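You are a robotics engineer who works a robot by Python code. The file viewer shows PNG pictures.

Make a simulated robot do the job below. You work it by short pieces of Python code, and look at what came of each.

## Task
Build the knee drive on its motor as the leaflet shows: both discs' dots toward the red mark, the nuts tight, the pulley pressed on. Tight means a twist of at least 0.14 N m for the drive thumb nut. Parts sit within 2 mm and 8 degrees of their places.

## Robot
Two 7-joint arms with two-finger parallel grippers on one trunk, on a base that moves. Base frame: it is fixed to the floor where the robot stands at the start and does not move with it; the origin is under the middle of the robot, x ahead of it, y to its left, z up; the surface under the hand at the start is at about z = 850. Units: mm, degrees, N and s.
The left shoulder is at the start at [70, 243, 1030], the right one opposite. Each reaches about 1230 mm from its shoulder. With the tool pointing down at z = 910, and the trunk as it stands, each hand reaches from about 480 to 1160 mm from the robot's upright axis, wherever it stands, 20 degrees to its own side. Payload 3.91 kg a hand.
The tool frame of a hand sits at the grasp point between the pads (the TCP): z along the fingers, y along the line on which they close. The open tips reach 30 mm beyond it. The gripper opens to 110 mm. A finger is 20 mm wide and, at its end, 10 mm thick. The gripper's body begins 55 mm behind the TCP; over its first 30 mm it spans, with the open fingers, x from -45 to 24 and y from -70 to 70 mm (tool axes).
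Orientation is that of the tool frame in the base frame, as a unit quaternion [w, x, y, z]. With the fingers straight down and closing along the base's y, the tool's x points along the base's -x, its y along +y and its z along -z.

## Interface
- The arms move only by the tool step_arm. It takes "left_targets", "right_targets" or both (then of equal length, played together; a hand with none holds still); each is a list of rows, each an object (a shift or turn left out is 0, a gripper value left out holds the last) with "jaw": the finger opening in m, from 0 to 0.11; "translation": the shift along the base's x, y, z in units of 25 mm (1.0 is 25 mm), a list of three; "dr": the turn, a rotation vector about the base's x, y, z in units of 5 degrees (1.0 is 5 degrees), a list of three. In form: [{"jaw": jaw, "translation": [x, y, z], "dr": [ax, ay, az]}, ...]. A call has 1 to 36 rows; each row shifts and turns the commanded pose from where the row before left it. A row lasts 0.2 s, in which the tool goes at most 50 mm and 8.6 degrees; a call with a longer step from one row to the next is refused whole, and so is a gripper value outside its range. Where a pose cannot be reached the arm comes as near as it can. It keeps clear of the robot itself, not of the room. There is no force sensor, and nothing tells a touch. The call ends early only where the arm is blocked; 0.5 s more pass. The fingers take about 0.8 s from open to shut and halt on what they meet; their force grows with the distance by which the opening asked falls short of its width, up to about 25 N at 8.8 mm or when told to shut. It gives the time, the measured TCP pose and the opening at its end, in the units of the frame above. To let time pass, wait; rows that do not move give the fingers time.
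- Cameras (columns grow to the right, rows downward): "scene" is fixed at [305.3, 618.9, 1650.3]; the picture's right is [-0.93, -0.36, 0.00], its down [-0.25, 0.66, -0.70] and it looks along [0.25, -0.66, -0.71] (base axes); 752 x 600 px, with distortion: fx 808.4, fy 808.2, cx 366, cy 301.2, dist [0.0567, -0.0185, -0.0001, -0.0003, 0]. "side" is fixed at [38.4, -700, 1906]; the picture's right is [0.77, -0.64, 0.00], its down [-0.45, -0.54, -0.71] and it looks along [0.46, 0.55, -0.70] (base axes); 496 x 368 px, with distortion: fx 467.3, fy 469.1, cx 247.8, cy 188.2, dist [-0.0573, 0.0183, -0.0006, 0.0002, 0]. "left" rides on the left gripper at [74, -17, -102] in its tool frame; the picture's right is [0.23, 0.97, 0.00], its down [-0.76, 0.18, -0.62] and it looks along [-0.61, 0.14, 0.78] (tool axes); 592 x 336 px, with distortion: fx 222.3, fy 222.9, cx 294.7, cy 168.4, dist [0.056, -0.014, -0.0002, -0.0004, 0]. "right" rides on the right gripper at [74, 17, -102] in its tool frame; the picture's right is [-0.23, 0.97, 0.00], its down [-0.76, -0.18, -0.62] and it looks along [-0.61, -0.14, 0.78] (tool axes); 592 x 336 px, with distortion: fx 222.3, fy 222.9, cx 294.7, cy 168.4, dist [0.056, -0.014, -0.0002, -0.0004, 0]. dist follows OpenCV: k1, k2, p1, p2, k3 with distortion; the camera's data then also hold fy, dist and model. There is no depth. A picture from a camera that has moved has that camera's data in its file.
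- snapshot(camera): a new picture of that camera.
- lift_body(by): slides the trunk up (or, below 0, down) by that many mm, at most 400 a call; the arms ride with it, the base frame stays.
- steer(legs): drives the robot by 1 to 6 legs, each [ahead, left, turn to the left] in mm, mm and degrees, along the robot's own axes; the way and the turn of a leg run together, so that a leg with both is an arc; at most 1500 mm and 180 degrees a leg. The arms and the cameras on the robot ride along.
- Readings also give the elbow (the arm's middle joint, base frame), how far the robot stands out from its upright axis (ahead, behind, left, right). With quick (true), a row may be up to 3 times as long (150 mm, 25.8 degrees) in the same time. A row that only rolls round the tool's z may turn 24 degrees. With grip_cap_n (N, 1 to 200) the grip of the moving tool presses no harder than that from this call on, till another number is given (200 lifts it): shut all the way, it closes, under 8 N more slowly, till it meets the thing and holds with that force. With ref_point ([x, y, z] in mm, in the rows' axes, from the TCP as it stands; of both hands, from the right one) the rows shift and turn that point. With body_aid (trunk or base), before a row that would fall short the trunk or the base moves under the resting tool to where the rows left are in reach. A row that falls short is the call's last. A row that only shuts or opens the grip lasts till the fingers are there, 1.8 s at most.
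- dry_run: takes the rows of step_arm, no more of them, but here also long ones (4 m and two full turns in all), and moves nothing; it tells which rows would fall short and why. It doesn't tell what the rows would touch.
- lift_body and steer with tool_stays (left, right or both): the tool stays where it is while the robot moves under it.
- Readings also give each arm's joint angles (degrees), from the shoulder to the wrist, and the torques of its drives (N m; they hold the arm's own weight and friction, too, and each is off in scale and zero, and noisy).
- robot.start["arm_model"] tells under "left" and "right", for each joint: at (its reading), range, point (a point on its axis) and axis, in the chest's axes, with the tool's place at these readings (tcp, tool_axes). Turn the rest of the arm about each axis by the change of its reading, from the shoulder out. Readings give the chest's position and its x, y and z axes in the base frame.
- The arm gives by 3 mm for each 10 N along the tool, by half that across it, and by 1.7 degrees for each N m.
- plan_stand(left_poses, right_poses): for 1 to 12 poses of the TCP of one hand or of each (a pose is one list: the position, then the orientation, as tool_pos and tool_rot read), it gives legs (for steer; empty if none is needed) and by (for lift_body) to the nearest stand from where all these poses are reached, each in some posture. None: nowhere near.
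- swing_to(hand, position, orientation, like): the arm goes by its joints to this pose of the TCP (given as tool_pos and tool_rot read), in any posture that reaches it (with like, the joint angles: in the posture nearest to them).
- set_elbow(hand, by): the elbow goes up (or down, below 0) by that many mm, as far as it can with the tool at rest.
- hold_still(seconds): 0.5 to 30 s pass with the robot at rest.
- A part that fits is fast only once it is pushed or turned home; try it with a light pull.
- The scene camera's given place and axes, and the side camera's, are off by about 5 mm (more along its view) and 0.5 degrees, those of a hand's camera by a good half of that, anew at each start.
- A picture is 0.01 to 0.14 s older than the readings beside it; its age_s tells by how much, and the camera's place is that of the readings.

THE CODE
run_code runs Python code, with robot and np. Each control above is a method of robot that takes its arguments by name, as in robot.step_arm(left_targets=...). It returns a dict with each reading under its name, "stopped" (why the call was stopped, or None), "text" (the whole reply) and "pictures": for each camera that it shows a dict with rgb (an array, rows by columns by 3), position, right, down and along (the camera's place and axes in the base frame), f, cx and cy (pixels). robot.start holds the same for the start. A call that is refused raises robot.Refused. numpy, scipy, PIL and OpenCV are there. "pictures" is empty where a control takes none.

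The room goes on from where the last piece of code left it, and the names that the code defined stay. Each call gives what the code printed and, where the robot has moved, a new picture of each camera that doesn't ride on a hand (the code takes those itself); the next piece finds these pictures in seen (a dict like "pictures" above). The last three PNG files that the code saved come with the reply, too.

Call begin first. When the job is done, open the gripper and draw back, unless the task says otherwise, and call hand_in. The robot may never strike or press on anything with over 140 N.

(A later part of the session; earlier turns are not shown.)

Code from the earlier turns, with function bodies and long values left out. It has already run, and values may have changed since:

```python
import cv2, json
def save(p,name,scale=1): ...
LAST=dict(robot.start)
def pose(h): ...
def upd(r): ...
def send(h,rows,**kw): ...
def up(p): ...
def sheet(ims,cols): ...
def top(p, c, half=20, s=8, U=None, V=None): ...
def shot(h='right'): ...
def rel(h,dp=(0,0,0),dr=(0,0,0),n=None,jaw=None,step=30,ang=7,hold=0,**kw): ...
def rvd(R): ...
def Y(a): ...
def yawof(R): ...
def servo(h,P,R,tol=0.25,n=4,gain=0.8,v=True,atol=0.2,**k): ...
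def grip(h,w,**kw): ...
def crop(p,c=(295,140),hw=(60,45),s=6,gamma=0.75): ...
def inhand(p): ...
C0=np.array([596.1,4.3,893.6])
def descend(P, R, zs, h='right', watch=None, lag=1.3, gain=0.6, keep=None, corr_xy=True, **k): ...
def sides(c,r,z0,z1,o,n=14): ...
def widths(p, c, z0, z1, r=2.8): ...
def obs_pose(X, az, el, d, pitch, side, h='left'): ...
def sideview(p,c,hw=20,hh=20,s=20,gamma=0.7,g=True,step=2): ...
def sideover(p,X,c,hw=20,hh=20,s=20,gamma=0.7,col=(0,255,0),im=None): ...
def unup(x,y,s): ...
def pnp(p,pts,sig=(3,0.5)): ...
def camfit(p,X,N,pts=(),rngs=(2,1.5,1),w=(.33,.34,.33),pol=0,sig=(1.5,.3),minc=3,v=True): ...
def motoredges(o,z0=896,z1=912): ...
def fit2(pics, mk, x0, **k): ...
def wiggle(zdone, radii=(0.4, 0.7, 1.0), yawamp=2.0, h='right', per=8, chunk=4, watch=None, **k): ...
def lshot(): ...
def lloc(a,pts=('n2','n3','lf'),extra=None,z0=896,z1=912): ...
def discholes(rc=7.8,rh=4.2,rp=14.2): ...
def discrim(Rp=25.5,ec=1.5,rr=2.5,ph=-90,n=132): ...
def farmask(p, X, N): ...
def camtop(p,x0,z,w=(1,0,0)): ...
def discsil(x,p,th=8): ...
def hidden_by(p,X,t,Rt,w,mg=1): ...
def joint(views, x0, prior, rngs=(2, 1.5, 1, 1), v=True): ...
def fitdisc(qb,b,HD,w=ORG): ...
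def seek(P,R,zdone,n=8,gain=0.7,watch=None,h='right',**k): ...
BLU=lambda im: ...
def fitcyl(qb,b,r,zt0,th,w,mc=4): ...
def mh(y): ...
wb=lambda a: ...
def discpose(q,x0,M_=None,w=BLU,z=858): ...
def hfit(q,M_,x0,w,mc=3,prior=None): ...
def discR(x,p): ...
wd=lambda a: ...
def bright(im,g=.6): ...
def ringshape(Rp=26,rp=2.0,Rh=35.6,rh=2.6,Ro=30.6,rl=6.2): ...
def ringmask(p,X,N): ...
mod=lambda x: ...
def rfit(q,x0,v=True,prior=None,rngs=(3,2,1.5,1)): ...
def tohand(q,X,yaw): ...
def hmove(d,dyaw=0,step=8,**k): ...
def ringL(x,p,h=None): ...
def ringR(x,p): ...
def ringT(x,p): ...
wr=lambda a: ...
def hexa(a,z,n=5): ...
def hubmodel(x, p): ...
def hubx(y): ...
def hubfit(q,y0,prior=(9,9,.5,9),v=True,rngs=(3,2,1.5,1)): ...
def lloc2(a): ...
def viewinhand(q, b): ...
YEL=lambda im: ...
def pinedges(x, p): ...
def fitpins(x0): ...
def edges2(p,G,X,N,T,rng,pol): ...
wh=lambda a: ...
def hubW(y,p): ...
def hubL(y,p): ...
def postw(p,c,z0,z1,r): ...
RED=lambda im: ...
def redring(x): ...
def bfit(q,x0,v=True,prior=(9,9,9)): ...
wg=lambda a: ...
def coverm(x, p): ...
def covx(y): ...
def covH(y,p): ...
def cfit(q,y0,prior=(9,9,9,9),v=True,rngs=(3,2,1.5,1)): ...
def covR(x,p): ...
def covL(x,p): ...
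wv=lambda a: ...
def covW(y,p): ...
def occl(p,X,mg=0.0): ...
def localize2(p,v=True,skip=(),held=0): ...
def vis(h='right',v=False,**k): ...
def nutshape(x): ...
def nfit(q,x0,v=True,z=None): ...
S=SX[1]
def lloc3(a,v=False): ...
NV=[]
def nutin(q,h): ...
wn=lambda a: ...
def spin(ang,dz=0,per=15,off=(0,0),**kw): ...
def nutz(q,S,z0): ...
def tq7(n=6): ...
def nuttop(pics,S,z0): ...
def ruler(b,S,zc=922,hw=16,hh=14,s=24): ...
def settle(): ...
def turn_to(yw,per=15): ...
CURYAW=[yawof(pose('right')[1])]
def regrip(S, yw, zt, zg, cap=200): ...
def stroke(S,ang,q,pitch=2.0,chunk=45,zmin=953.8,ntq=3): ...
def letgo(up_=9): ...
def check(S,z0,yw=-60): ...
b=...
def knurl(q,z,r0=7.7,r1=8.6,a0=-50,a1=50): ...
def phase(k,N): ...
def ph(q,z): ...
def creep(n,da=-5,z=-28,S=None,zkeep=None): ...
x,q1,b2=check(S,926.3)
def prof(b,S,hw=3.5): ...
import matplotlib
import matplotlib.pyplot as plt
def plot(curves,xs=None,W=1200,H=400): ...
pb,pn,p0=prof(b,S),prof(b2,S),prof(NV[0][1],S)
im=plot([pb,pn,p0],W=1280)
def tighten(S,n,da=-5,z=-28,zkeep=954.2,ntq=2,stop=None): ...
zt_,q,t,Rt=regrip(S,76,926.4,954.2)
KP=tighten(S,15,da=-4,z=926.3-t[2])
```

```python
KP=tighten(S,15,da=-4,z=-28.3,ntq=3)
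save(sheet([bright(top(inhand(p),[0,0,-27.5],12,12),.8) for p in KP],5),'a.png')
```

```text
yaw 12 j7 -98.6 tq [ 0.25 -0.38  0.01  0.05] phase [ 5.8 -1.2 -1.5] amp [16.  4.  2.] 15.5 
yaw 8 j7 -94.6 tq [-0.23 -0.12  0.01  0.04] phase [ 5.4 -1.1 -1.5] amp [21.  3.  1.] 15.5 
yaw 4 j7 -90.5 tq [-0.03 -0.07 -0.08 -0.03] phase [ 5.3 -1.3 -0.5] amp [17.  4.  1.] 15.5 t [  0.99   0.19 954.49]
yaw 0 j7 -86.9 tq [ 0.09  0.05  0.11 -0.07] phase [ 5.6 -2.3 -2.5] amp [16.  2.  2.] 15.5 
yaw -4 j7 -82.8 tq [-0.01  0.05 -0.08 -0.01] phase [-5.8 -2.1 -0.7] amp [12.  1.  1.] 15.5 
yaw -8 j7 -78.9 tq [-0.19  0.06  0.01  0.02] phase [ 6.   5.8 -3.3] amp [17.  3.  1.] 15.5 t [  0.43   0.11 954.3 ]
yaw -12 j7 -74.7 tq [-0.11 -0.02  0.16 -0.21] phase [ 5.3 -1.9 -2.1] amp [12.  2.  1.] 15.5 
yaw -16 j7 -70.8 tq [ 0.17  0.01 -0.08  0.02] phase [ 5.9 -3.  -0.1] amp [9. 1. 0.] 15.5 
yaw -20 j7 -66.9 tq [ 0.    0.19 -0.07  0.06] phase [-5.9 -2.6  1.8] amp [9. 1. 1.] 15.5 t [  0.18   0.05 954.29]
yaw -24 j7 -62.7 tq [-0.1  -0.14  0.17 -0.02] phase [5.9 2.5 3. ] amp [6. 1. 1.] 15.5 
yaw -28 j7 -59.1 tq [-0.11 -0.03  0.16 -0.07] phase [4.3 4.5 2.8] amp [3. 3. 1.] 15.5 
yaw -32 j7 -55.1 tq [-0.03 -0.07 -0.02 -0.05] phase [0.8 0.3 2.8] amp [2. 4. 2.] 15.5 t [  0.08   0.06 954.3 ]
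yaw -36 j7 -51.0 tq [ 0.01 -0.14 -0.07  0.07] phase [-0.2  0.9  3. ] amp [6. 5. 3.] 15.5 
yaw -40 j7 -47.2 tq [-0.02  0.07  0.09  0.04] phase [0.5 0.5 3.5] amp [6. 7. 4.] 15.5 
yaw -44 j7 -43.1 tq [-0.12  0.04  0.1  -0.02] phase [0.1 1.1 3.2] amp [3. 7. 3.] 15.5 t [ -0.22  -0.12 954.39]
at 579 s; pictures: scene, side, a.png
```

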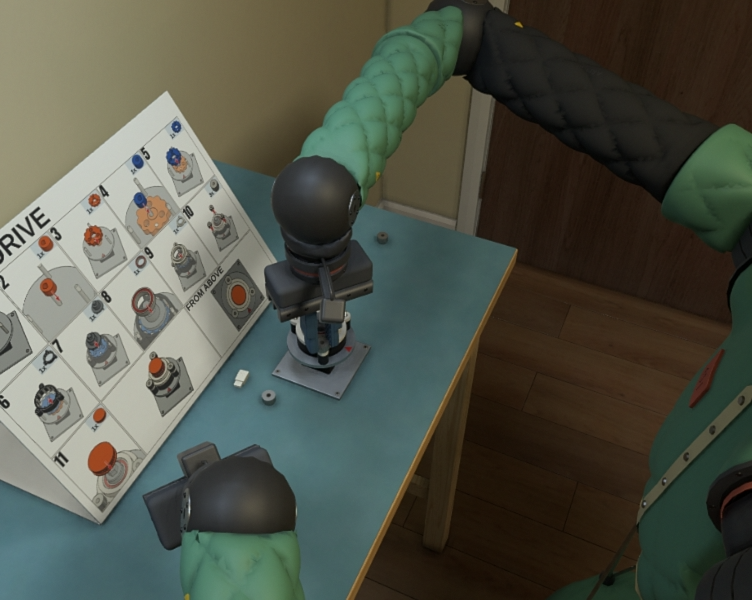

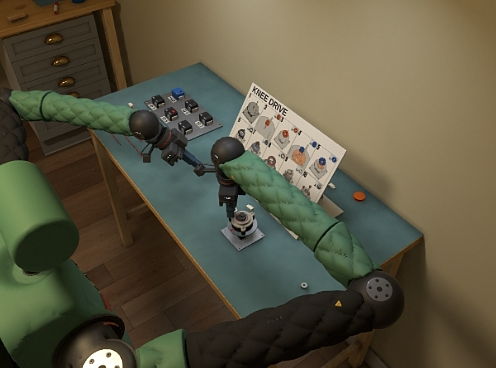

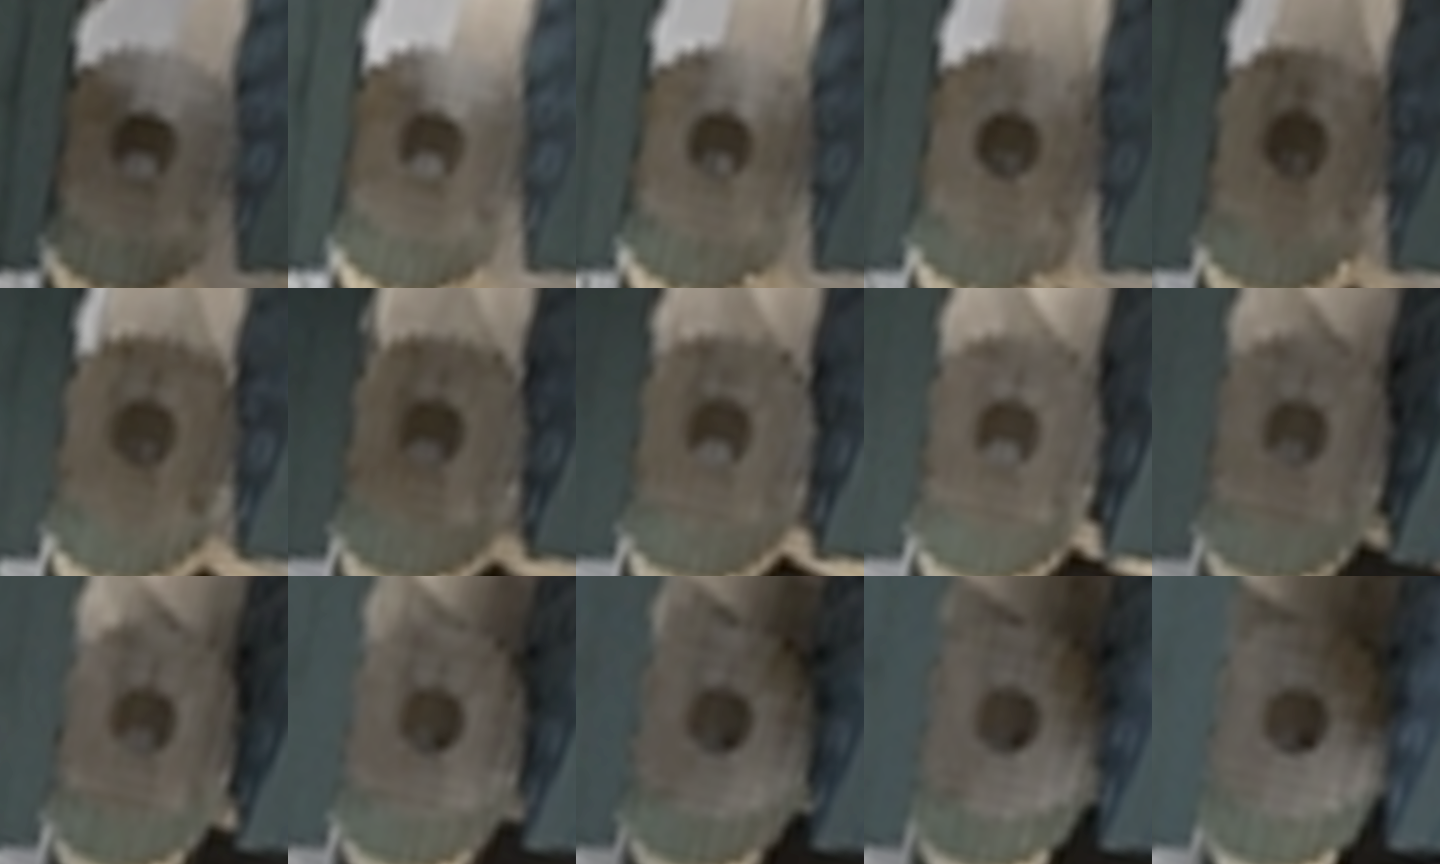

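```python
import inspect
print(pose('right'),CURYAW)
```

```text
(array([580.2,  36.9, 953.8]), Rotation.from_matrix(array([[-0.72,  0.69,  0.01],
                            [ 0.69,  0.72, -0.  ],
                            [-0.01,  0.  , -1.  ]]))) [-44]
at 579 s; pictures: none, as the robot has not moved
```

```python
print(S, tq7(6))
out=tighten(S,12,da=-4,z=-28.3,ntq=3)
```

```text
[580.29  36.23 893.6 ] (0.022, 0.079)
yaw -48 j7 -39.0 tq [-0.13 -0.13 -0.14 -0.14] phase [0.3 1.  3.3] amp [5. 6. 2.] 15.5 
yaw -52 j7 -35.1 tq [-0.15 -0.13 -0.14 -0.09] phase [0.4 1.8 4.1] amp [3. 9. 3.] 15.5 
yaw -56 j7 -31.2 tq [-0.33 -0.28 -0.08 -0.1 ] phase [0.2 1.9 4. ] amp [ 4. 10.  4.] 15.5 t [ -0.04  -0.09 954.21]
yaw -60 j7 -27.3 tq [ 0.    0.19  0.08 -0.02] phase [0.7 1.9 3.8] amp [ 6. 11.  4.] 15.5 
yaw -64 j7 -22.9 tq [-0.12 -0.36 -0.32 -0.17] phase [0.6 1.6 4.7] amp [ 6. 12.  4.] 15.5 
yaw -68 j7 -19.3 tq [-0.08 -0.07 -0.02 -0.34] phase [1.3 1.9 4.6] amp [10. 14.  3.] 15.5 t [  0.18  -0.11 953.81]
yaw -72 j7 -15.2 tq [-0.04 -0.12 -0.27 -0.12] phase [1.8 2.  4.6] amp [ 3. 17.  3.] 15.5 
yaw -76 j7 -11.1 tq [-0.23  0.01 -0.16 -0.09] phase [0.8 2.4 5. ] amp [ 3. 17.  3.] 15.5 
yaw -80 j7 -7.6 tq [ 0.16 -0.01 -0.07  0.  ] phase [2.3 1.9 4.5] amp [ 6. 15.  2.] 15.5 t [  0.64  -0.11 953.65]
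yaw -84 j7 -3.4 tq [ 0.16  0.11  0.   -0.08] phase [ 0.9  5.2 -4.1] amp [ 4. 15.  5.] 15.6 
yaw -88 j7 0.5 tq [-0.01  0.15 -0.01  0.03] phase [-1.8 -5.8 -2.6] amp [2. 7. 4.] 15.6 
yaw -92 j7 4.0 tq [0.35 0.3  0.19 0.19] phase [-1.4  5.2 -3.3] amp [2. 5. 1.] 15.9 t [  0.12   1.8  953.5 ]
at 607 s; pictures: scene, side
```

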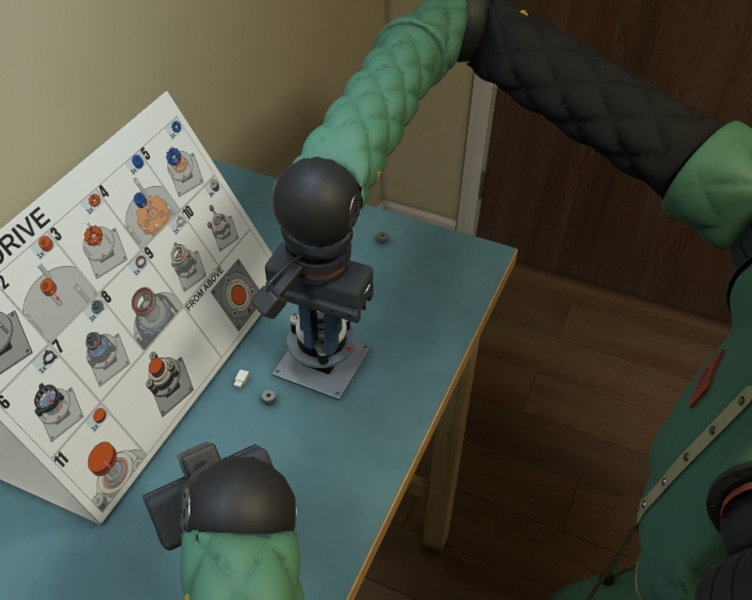

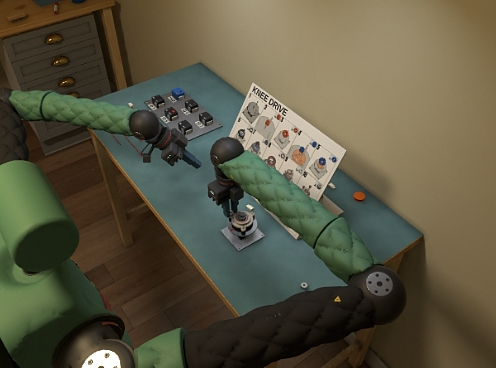

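```python
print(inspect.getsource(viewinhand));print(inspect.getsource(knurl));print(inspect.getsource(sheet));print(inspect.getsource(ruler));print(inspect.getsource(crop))
print(tq7(8))
q,t,Rt=vis(held=8.4,v=True);print(t-[S[0],S[1],0],rvd(Rt*Y(-92).inv()),pose('right')[0])
b=lloc3(lshot())
save(up(q['rgb'],2),'a.png');save(up(b['rgb'],2),'b.png')
```

```text
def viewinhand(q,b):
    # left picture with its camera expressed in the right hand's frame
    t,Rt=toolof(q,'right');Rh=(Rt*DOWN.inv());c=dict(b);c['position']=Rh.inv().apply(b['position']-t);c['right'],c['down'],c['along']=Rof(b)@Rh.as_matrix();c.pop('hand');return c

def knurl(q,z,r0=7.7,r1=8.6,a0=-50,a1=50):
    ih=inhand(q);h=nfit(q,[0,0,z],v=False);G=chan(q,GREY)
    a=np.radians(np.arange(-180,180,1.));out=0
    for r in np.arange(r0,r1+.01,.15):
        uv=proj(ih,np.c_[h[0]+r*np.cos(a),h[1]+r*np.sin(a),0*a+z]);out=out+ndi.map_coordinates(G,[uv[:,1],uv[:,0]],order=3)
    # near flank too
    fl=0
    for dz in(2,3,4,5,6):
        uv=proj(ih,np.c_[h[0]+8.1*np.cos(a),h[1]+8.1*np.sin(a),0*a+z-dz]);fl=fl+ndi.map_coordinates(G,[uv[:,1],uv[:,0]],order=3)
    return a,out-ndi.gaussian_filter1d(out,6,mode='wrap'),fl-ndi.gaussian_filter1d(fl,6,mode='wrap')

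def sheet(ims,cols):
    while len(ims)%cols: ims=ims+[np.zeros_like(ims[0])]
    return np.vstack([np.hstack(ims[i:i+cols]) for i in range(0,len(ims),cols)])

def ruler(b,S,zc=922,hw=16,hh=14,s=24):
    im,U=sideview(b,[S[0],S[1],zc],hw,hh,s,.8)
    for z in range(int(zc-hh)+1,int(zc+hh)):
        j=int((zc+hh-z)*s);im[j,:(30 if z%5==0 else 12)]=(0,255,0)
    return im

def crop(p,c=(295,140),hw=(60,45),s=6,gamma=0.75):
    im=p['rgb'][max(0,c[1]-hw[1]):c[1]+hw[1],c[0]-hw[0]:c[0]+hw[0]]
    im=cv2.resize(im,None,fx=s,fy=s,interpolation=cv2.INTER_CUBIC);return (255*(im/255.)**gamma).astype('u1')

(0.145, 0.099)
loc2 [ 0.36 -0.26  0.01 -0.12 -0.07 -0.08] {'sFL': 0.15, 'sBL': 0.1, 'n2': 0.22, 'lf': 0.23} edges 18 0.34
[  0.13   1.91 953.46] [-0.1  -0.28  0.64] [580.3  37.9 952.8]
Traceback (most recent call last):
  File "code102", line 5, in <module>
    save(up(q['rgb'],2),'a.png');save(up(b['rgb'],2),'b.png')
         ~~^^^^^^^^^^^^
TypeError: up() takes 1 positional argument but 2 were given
at 611 s; pictures: scene, side
```

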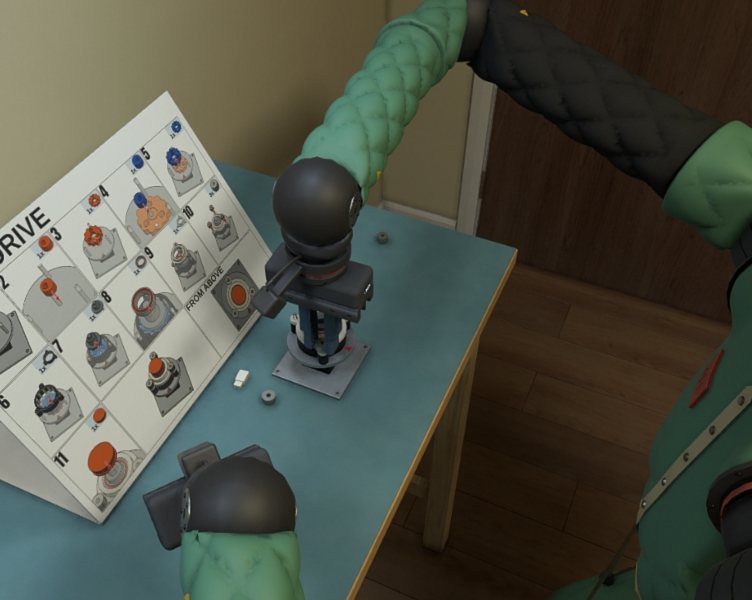

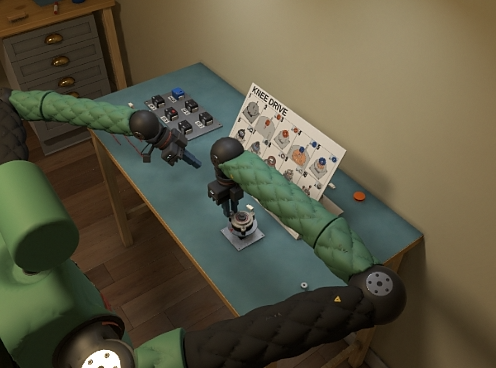

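```python
save(sheet([crop(o,(295,150),(70,55),4) for o in out[5:]+[q]],3),'a.png');save(np.hstack([ruler(b,S,zc=925,hw=24,hh=18,s=20)]),'b.png');save(up(b),'c.png')
```

```text
at 611 s; pictures: a.png, b.png, c.png
```

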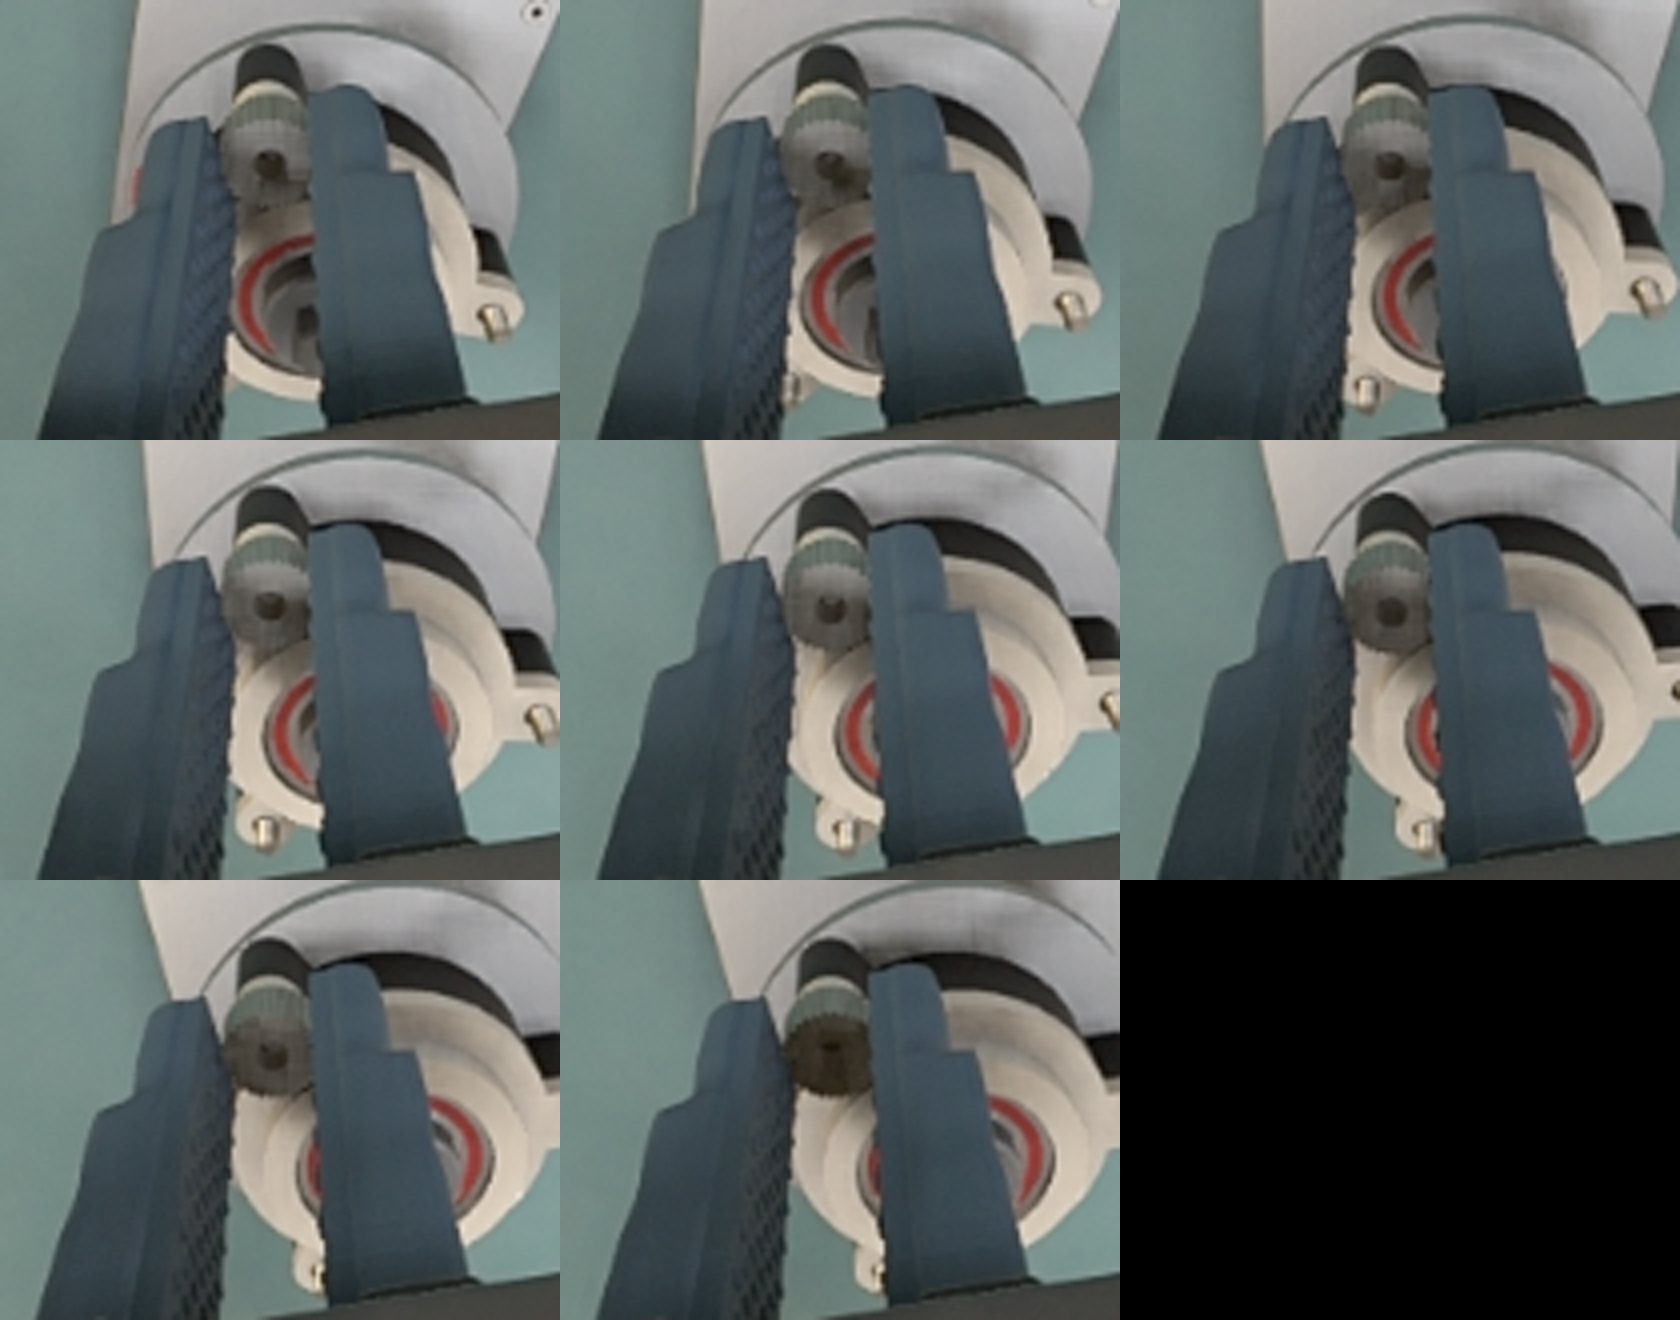

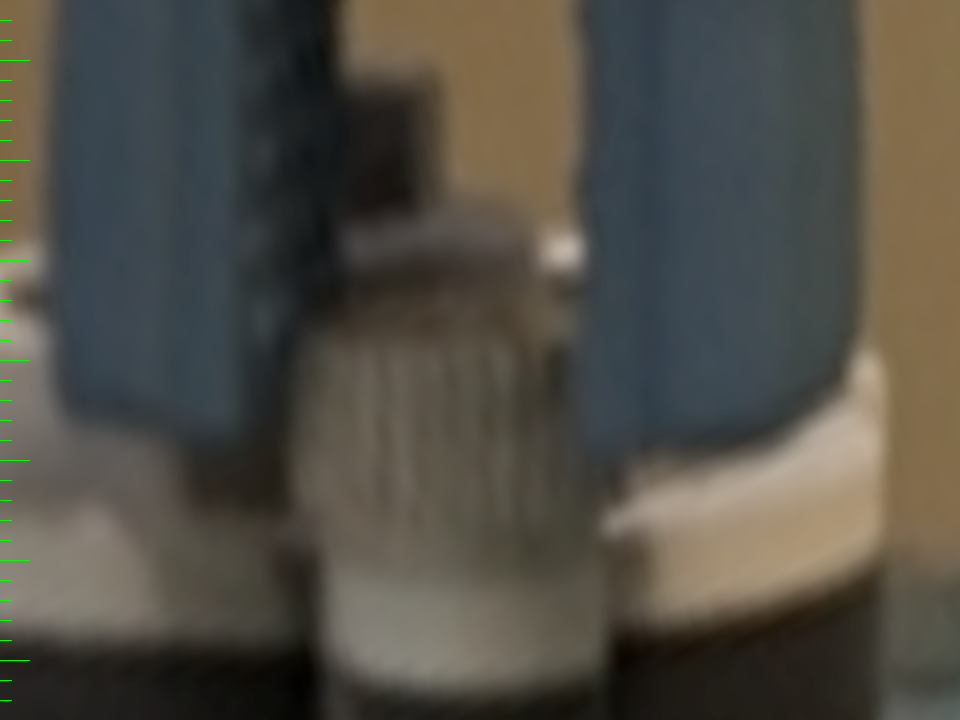

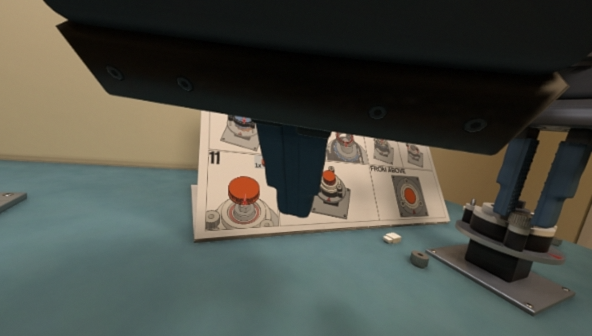

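```python
grip('right',20);q,t,Rt=vis(held=8.4);print('open',t-[S[0],S[1],0],tq7(8))
rel('right',(0,0,9),n=2);grip('right',23);q,t,Rt=vis(held=8.4);print('up',t-[S[0],S[1],0],tq7(8))
x=nuttop([q],S,926.5);print(x)
b=lloc3(lshot());save(ruler(b,S,zc=922,hw=20,hh=14,s=24),'b.png');save(crop(q,(295,150),(70,55),6),'a.png')
```

```text
width 20.3
open [ -1.33   2.05 952.75] (-0.023, 0.135)
width 22.6
up [ -1.44  -0.39 959.84] (-0.134, 0.083)
fit [581.01  36.2  926.96] n 38 mad 0.128
[581.01  36.2  926.96]
at 621 s; pictures: scene, side, b.png, a.png
```

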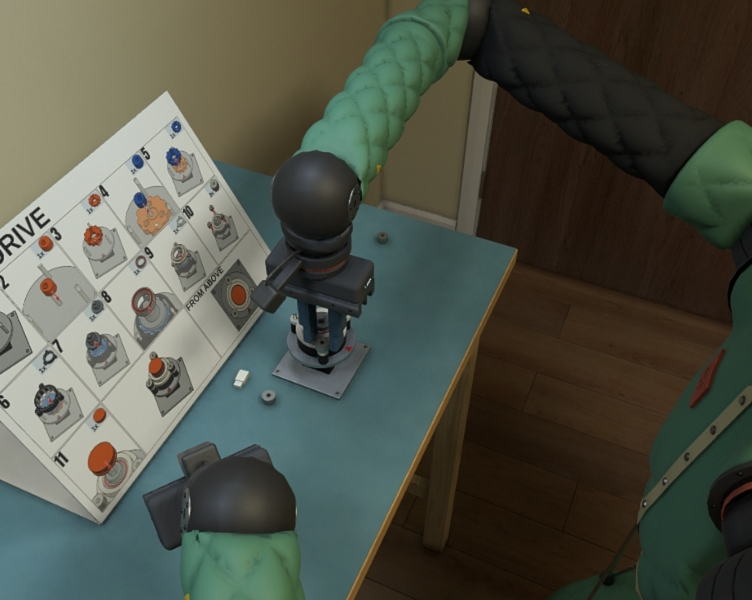

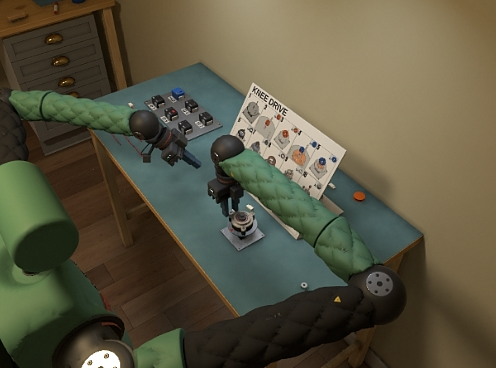

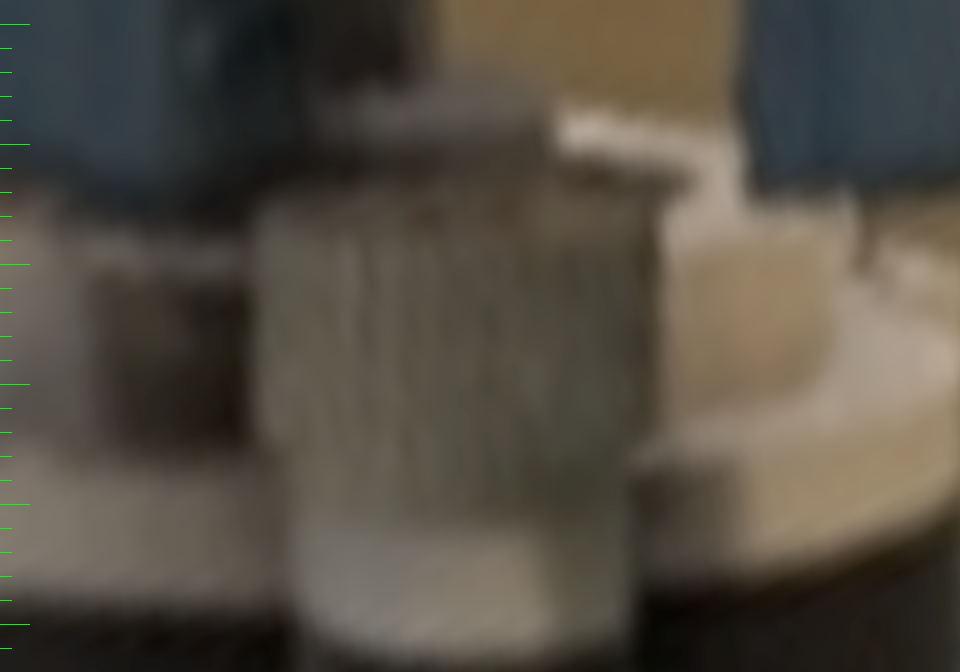

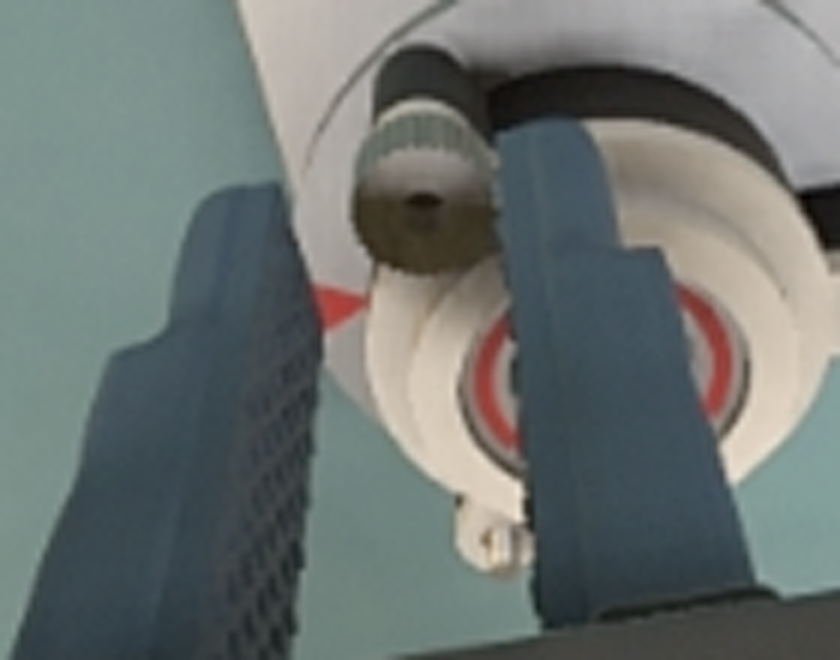

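```python
zt,q,t,Rt=regrip(S,72,926.8,954.7)
print(tq7(6))
out=tighten(S,9,da=-15,z=-28.0,zkeep=954.7,ntq=3)
```

```text
fit [580.89  37.03 926.04] n 47 mad 0.094
width 15.3
gripped at [580.46  35.73 954.96] off [ 0.17 -0.5 ]
(-0.183, 0.084)
yaw 57 j7 -143.5 tq [ 0.06 -0.02  0.02  0.23] phase [-2.9  2.1 -2.4] amp [3. 5. 5.] 15.6 
yaw 42 j7 -128.6 tq [-0.12 -0.19 -0.13 -0.02] phase [ 4.8  2.2 -3.8] amp [22.  3.  3.] 15.5 
yaw 27 j7 -113.6 tq [-0.11 -0.08 -0.04 -0.16] phase [-4.8 -1.7 -2.2] amp [9. 3. 2.] 15.5 t [  0.34   0.14 954.81]
yaw 12 j7 -98.6 tq [-0.32  0.02 -0.06 -0.1 ] phase [-5.5  1.1 -0.3] amp [15.  2.  2.] 15.5 
yaw -3 j7 -83.5 tq [-0.09  0.04 -0.11 -0.12] phase [-4.6  0.9 -0.7] amp [9. 3. 2.] 15.5 
yaw -18 j7 -68.8 tq [-0.1  -0.15  0.04 -0.06] phase [-2.3 -0.9 -1.9] amp [13.  2.  2.] 15.5 t [ -0.78   0.05 954.13]
yaw -33 j7 -54.1 tq [-0.23 -0.03 -0.18 -0.26] phase [-2.9  3.7 -4.9] amp [1. 1. 1.] 15.5 
yaw -48 j7 -39.1 tq [-0.17 -0.03 -0.03  0.05] phase [ 3.7  4.1 -4.8] amp [8. 6. 3.] 15.5 
yaw -63 j7 -24.2 tq [ 0.03 -0.03 -0.04  0.03] phase [ 3.7  5.6 -4.2] amp [ 9. 13.  5.] 15.6 t [ -0.18   0.34 954.22]
at 649 s; pictures: scene, side
```

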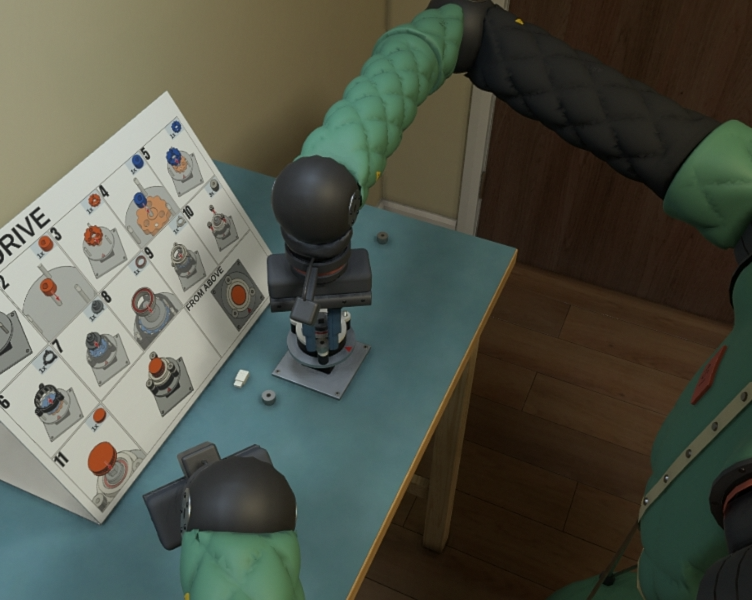

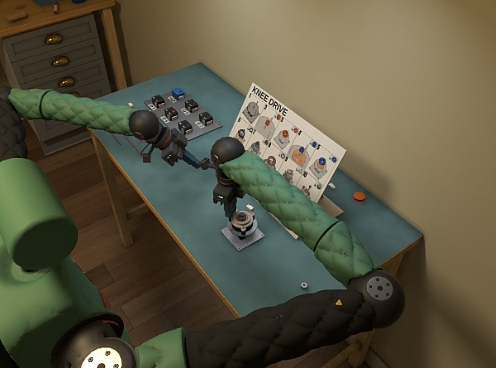

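```python
rel('right',(0,0,.6))
out=tighten(S,9,da=-4,z=-28.0,zkeep=954.8,ntq=3)
```

```text
yaw -67 j7 -20.0 tq [-0.16  0.12 -0.07 -0.31] phase [ 5.7 -4.8 -2.4] amp [11. 15.  3.] 15.6 
yaw -71 j7 -16.3 tq [ 0.08 -0.02 -0.07 -0.11] phase [-2.5 -2.6 -0.9] amp [ 9. 14.  4.] 15.7 
yaw -75 j7 -12.4 tq [ 0.16 -0.09  0.   -0.11] phase [-0.5  0.6  2.6] amp [ 6. 15.  4.] 15.8 t [  0.61   0.12 954.2 ]
yaw -79 j7 -8.5 tq [-0.34 -0.08 -0.04 -0.22] phase [ 5.3  4.5 -5.8] amp [ 5. 12.  3.] 15.9 
yaw -83 j7 -4.1 tq [-0.27 -0.09  0.07 -0.22] phase [ 5.9 -3.4 -1.8] amp [ 3. 12.  3.] 15.9 
yaw -87 j7 -0.4 tq [-0.21 -0.07 -0.05 -0.09] phase [5.9 1.7 3.9] amp [5. 9. 3.] 15.9 t [  0.65   0.33 954.42]
yaw -91 j7 3.7 tq [ 0.04 -0.08 -0.12 -0.06] phase [-1.1  5.6  4.8] amp [15. 14.  2.] 15.5 
yaw -95 j7 7.7 tq [-0.13  0.05 -0.23 -0.04] phase [ 2.3 -1.5 -1.4] amp [22.  5.  4.] 15.4 
yaw -99 j7 11.4 tq [-0.09 -0.07  0.   -0.08] phase [-5.9 -5.6  2.9] amp [30. 10.  4.] 15.4 t [  0.43  -0.11 954.45]
at 667 s; pictures: scene, side
```

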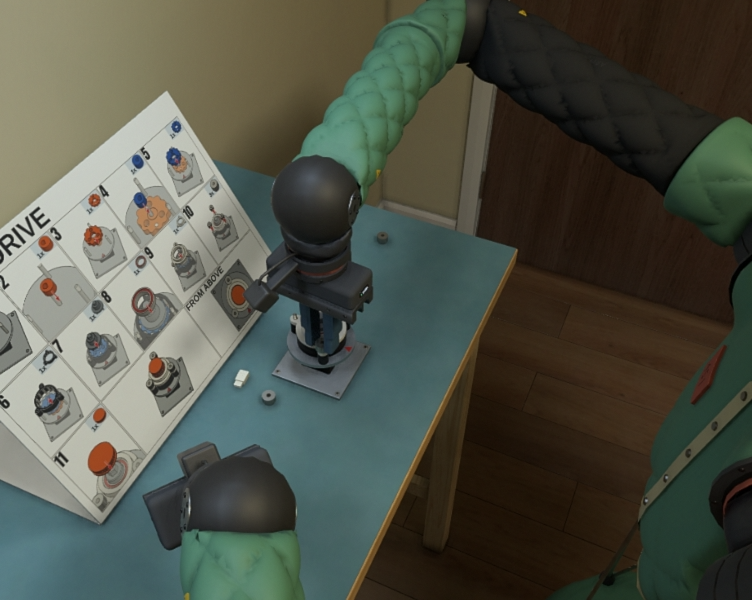

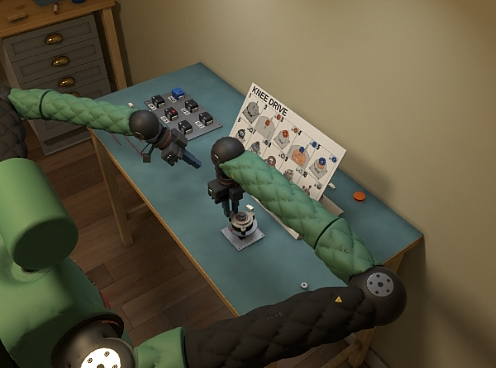

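```python
letgo()
def deepgrip(S,yw,zg=949.,out_=0.6):
    u=np.array([S[0]-C0[0],S[1]-C0[1],0]);u/=np.linalg.norm(u);P=np.array([S[0],S[1],0])+u*out_
    turn_to(yw);settle()
    q,t,Rt=servo('right',P+[0,0,960],Y(yw),n=3,v=True);x=nuttop([q],S,926.8)
    descend(P,Y(yw),[956,952.5,zg],lag=1.8,held=8.4)
    q,t,Rt=vis(held=8.4);i0=tq7(6)
    grip('right',0,grip_cap_n=200);q,t,Rt=vis(held=8.4);print('gripped',t-[S[0],S[1],0],'idle',i0,'phase',ph(q,926.8-t[2]))
    return q,t,Rt
q,t,Rt=deepgrip(S,-54)
save(crop(q,(295,150),(70,55),6),'a.png')
```

```text
width 23.2
servo 3 left over [0.   0.1  0.21] [0.09 0.09 0.12]
fit [580.13  36.08 926.08] n 48 mad 0.119
z cmd 956.0 lag 1.27 xy err [0.63 0.38] rot [-0.08  0.02 -0.06] w 23.2 
z cmd 952.5 lag 1.06 xy err [ 0.2  -0.33] rot [-0.08  0.07 -0.09] w 23.2 
z cmd 949.0 lag 0.66 xy err [-0.57  0.18] rot [ 0.01  0.01 -0.11] w 23.2 
width 15.8
gripped [ -0.76   0.8  949.5 ] idle (-0.067, 0.131) phase (array([ 3.25,  4.14, -4.27]), array([ 5.66, 12.92,  2.76]))
at 678 s; pictures: scene, side, a.png
```

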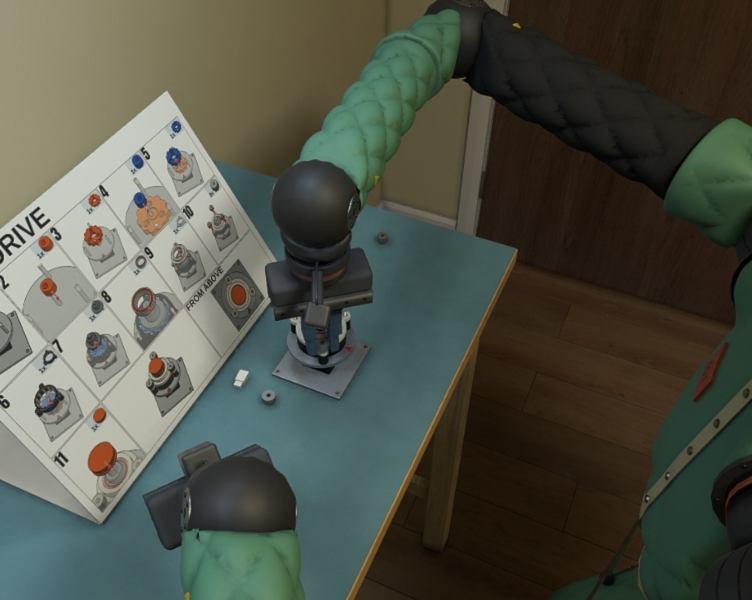

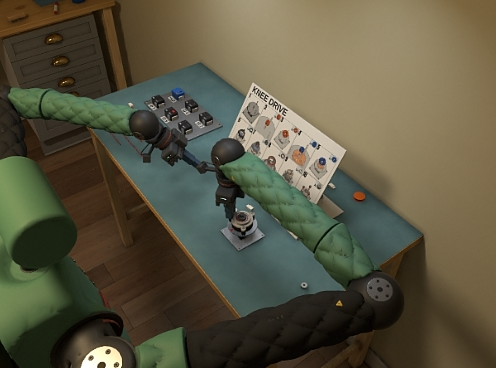

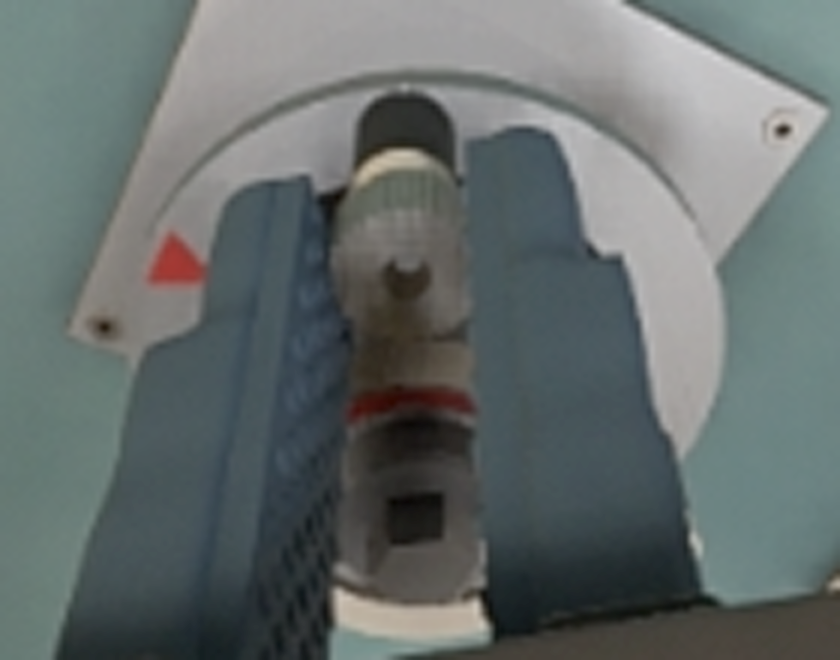

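```python
def twist(S,steps,ntq=3):
    res=[]
    for da in steps:
        send('right',[dict(dr=[0,0,da/5])]);CURYAW[0]+=da;tq=[LAST['right_joint torques'][6]]
        for j in range(ntq): tq.append(upd(robot.hold_still(seconds=.5))['right_joint torques'][6])
        q,t,Rt=vis(held=8.4);p_,a_=ph(q,926.8-t[2]);res.append(q)
        print('cmd %.0f yaw %.1f'%(CURYAW[0],yawof(Rt)),'j7',LAST['right_joint angles'][6],'tq',np.array(tq),'m %.2f'%np.mean(tq),'phase',p_.round(1),'amp',a_.round(0),'abs %.1f'%((p_[1]+yawof(Rt))%12),LAST['right_width'],(t-[S[0],S[1],0]))
    return res
o=twist(S,[-3]*7)
```

```text
cmd -57 yaw -57.2 j7 -29.6 tq [-0.21  0.   -0.1  -0.22] m -0.13 phase [-5.1 -4.5 -2.6] amp [ 4. 12.  2.] abs 10.3 15.6 [ -0.47   0.5  949.42]
cmd -60 yaw -60.2 j7 -26.5 tq [ 0.   -0.02 -0.06 -0.22] m -0.07 phase [-3.6 -1.   1. ] amp [7. 7. 3.] abs 10.8 15.6 [ -0.58   0.65 949.41]
cmd -63 yaw -63.1 j7 -23.8 tq [-0.07  0.16 -0.01 -0.03] m 0.01 phase [0.7 1.1 2.8] amp [ 6. 12.  2.] abs 10.0 15.5 [ -0.12   0.97 949.27]
cmd -66 yaw -65.9 j7 -20.8 tq [-0.27 -0.04 -0.06  0.01] m -0.09 phase [ 2.7  2.9 -5.3] amp [7. 9. 3.] abs 9.1 15.6 [ -0.21   1.3  949.54]
cmd -69 yaw -68.8 j7 -18.1 tq [-0.04 -0.05 -0.01  0.04] m -0.01 phase [ 4.5  4.4 -4.6] amp [ 4. 11.  3.] abs 7.5 15.6 [  0.07   1.22 949.34]
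cmd -72 yaw -71.7 j7 -15.2 tq [-0.13  0.05 -0.08 -0.09] m -0.06 phase [-5.4  6.  -5.1] amp [ 6. 11.  2.] abs 6.3 15.6 [  0.42   0.89 949.32]
cmd -75 yaw -74.7 j7 -12.1 tq [-0.13 -0.11 -0.15 -0.01] m -0.10 phase [-1.3 -3.  -1.3] amp [ 3. 13.  3.] abs 6.3 15.6 [  0.46   0.28 949.19]
at 692 s; pictures: scene, side
```

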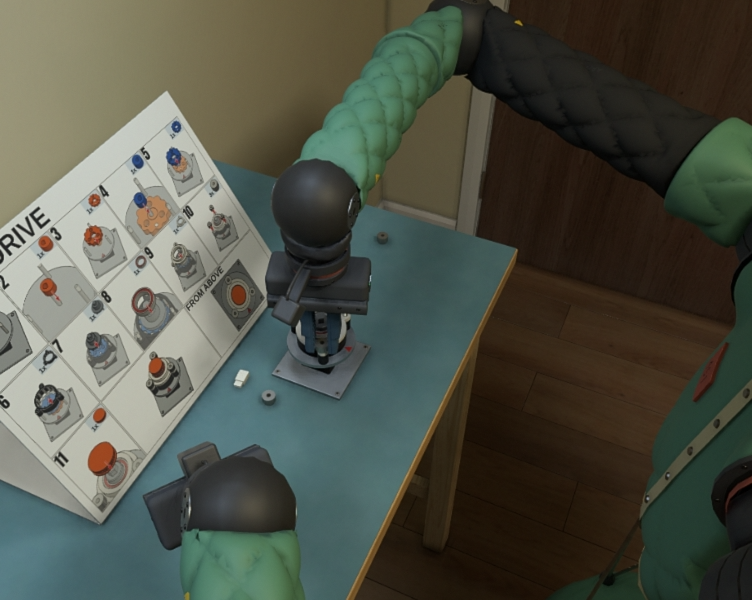

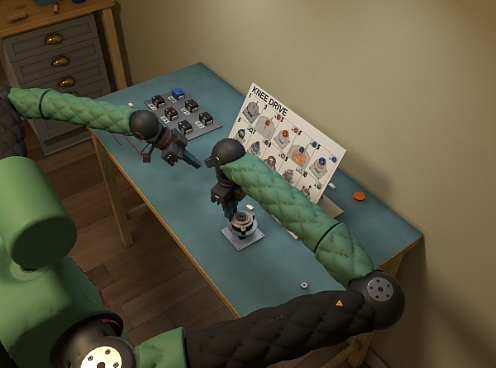

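```python
grip('right',23);turn_to(-64);rel('right',(0,0,9),n=2)
u=np.array([S[0]-C0[0],S[1]-C0[1],0]);u/=np.linalg.norm(u);P=np.array([S[0],S[1],0])+u*.5
q,t,Rt=servo('right',P+[0,0,959],Y(-64),n=2)
descend(P,Y(-64),[955.5,952.5],lag=1.8,held=8.4)
grip('right',0,grip_cap_n=200);q,t,Rt=vis(held=8.4);z0=t[2];print(t,LAST['right_joint torques'])
zc=0
for i in range(10):
    rel('right',(0,0,-1.5));zc-=1.5;za=pose('right')[0][2];q,t,Rt=vis(held=8.4);z1=t[2]
    upd(robot.hold_still(seconds=1.5));q,t,Rt=vis(held=8.4)
    print('cmd %.1f moved %.2f later %.2f'%(zc,z1-z0,t[2]-z0),za,LAST['right_width'],LAST['right_joint torques'],(t-P)[:2])
    if t[2]<949.8:break
```

```text
width 22.7
servo 2 left over [-0.26 -0.25  0.02] [ 0.08 -0.08  0.05]
z cmd 955.5 lag 0.89 xy err [ 0.72 -0.21] rot [-0.    0.07 -0.07] w 22.7 
z cmd 952.5 lag 1.52 xy err [ 0.41 -0.01] rot [-0.03  0.3  -0.07] w 22.7 
width 15.6
[580.31  37.19 953.73] [46.76, -2.41, 20.66, -6.1, 0.7, -0.3, -0.12]
cmd -1.5 moved -0.01 later -0.03 953.5 15.6 [44.89, -0.86, 18.01, -6.16, 0.25, 0.07, -0.13] [0.18 0.42]
cmd -3.0 moved -0.11 later -0.18 953.5 15.5 [42.51, -1.9, 15.89, -4.85, 0.46, 0.18, -0.15] [-0.18  0.21]
cmd -4.5 moved -0.17 later -0.20 953.5 15.5 [41.08, -0.57, 15.25, -4.9, -0.03, -0.07, -0.23] [-0.17  0.2 ]
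cmd -6.0 moved -0.24 later -0.87 953.4 15.6 [39.38, -1.37, 13.18, -5.69, 0.39, 0.14, -0.24] [-0.3   0.09]
cmd -7.5 moved -0.93 later -1.43 953.1 15.6 [40.36, -2.07, 12.91, -4.43, 0.32, 0.13, -0.07] [-0.02  0.06]
cmd -9.0 moved -2.82 later -3.62 949.9 15.4 [39.74, -3.62, 13.67, -3.54, 0.56, -0.76, -0.02] [-0.28  0.25]
cmd -10.5 moved -4.15 later -4.97 948.8 15.6 [38.8, -1.14, 12.92, -4.55, 0.26, 0.18, 0.07] [-0.3   0.41]
at 709 s; pictures: scene, side
```

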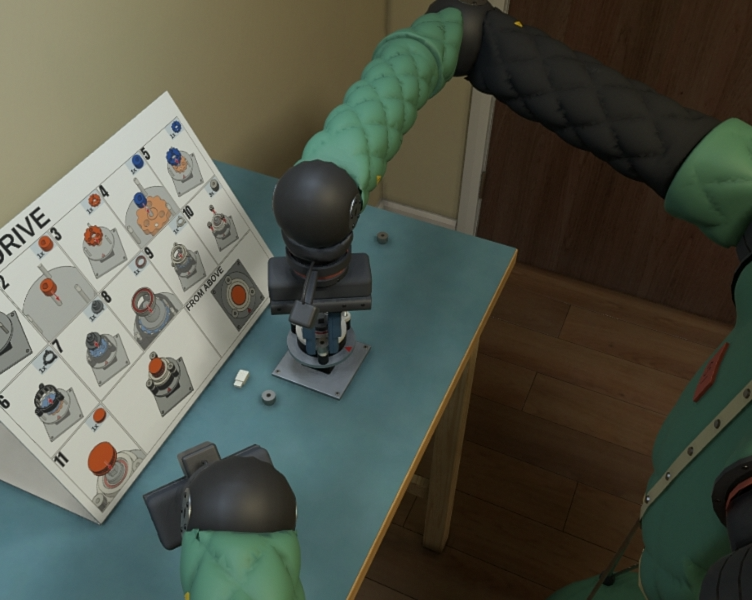

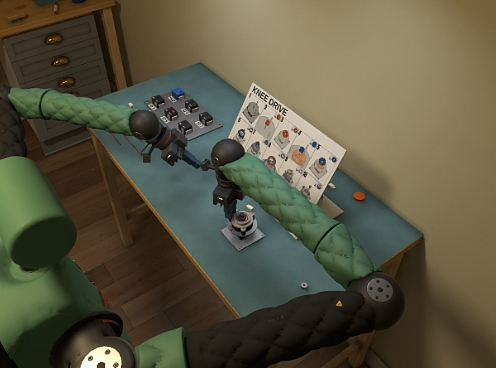

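```python
from scipy.spatial.transform import Rotation as Rot
def jac(h='right',qa=None):
    am=robot.start['arm_model'][h];qa=LAST[h+'_joint angles'] if qa is None else qa
    R=Rot.identity();T=np.zeros(3);ax=[];pt=[]
    for i in range(7):
        a=R.apply(am['axis'][i]);p=R.apply(am['point'][i])+T;ax.append(a);pt.append(p)
        Ri=Rot.from_rotvec(a*np.radians(qa[i]-am['at'][i]));T=Ri.apply(T-p)+p;R=Ri*R
    tcp=R.apply(am['tcp'])+T;ax=np.array(ax);pt=np.array(pt)
    A=np.array(LAST['chest axes'],float)
    Jv=np.cross(ax,tcp-pt)/1000
    return (Jv@A),(ax@A),tcp@A+np.array(LAST['chest position'])
Jv,Jw,tcp=jac();print(tcp,Jv.round(3))
def tqs(n=8):
    return np.mean([upd(robot.hold_still(seconds=.5))['right_joint torques'] for i in range(n)],0)
T1=tqs(10);q,t,Rt=vis(held=8.4);print('pushing',T1,t)
rel('right',(0,0,4.5));T2=tqs(10);q,t,Rt=vis(held=8.4);print('relaxed 4.5',T2,t)
print('dT/Jz',(T1-T2)/Jv[:,2])
print(LAST['text'] if 'text' in LAST else '')
```

```text
[571.07  34.8  954.5 ] [[ 0.08  0.    0.5 ]
 [ 0.28 -0.49  0.03]
 [ 0.01  0.11  0.48]
 [-0.47 -0.01 -0.07]
 [-0.19 -0.01 -0.  ]
 [ 0.01 -0.19 -0.  ]
 [ 0.    0.    0.  ]]
pushing [40.9  -1.81 13.83 -5.42  0.26  0.04 -0.16] [579.92  36.87 948.13]
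relaxed 4.5 [45.71 -1.25 18.54 -5.57  0.28  0.22 -0.15] [579.86  36.89 948.14]
dT/Jz [    -9.56    -20.42     -9.82     -2.02      8.06    284.61 -52370.85]
time: 0.0
left_tool_pos: [670.3, 314.5, 1212.3]
left_tool_rot: [-0.001, 0.0, 1.0, 0.0]
left_width: 110.0
left_joint angles: [114.9, 54.4, -79.5, 103.5, 112.8, -115.3, 55.6]
left_joint torques: [36.11, -9.35, 21.39, -1.61, 0.43, 0.09, -0.71]
left_elbow: [379.0, 664.6, 1181.4]
right_tool_pos: [661.4, -198.0, 1124.7]
right_tool_rot: [-0.001, 0.0, 1.0, -0.001]
right_width: 110.1
right_joint angles: [97.6, 45.8, -65.7, 111.0, -73.5, 115.2, -109.9]
right_joint torques: [44.25, -3.82, 18.44, -8.71, -0.11, -0.18, -0.15]
right_elbow: [466.8, -608.2, 1099.7]
trunk travel left (down, up): [-475.0, 465.0]
robot x, y, heading: [2.2, -2.5, -0.1]
stands out: [735.0, 270.0, 751.0, 698.0]
chest position: [9.2, 1.3, 1028.9]
chest axes: [[1.0, 0.0, -0.0091], [0.0, 1.0, -0.0007], [0.0091, 0.0007, 1.0]]
at 720 s; pictures: scene, side
```

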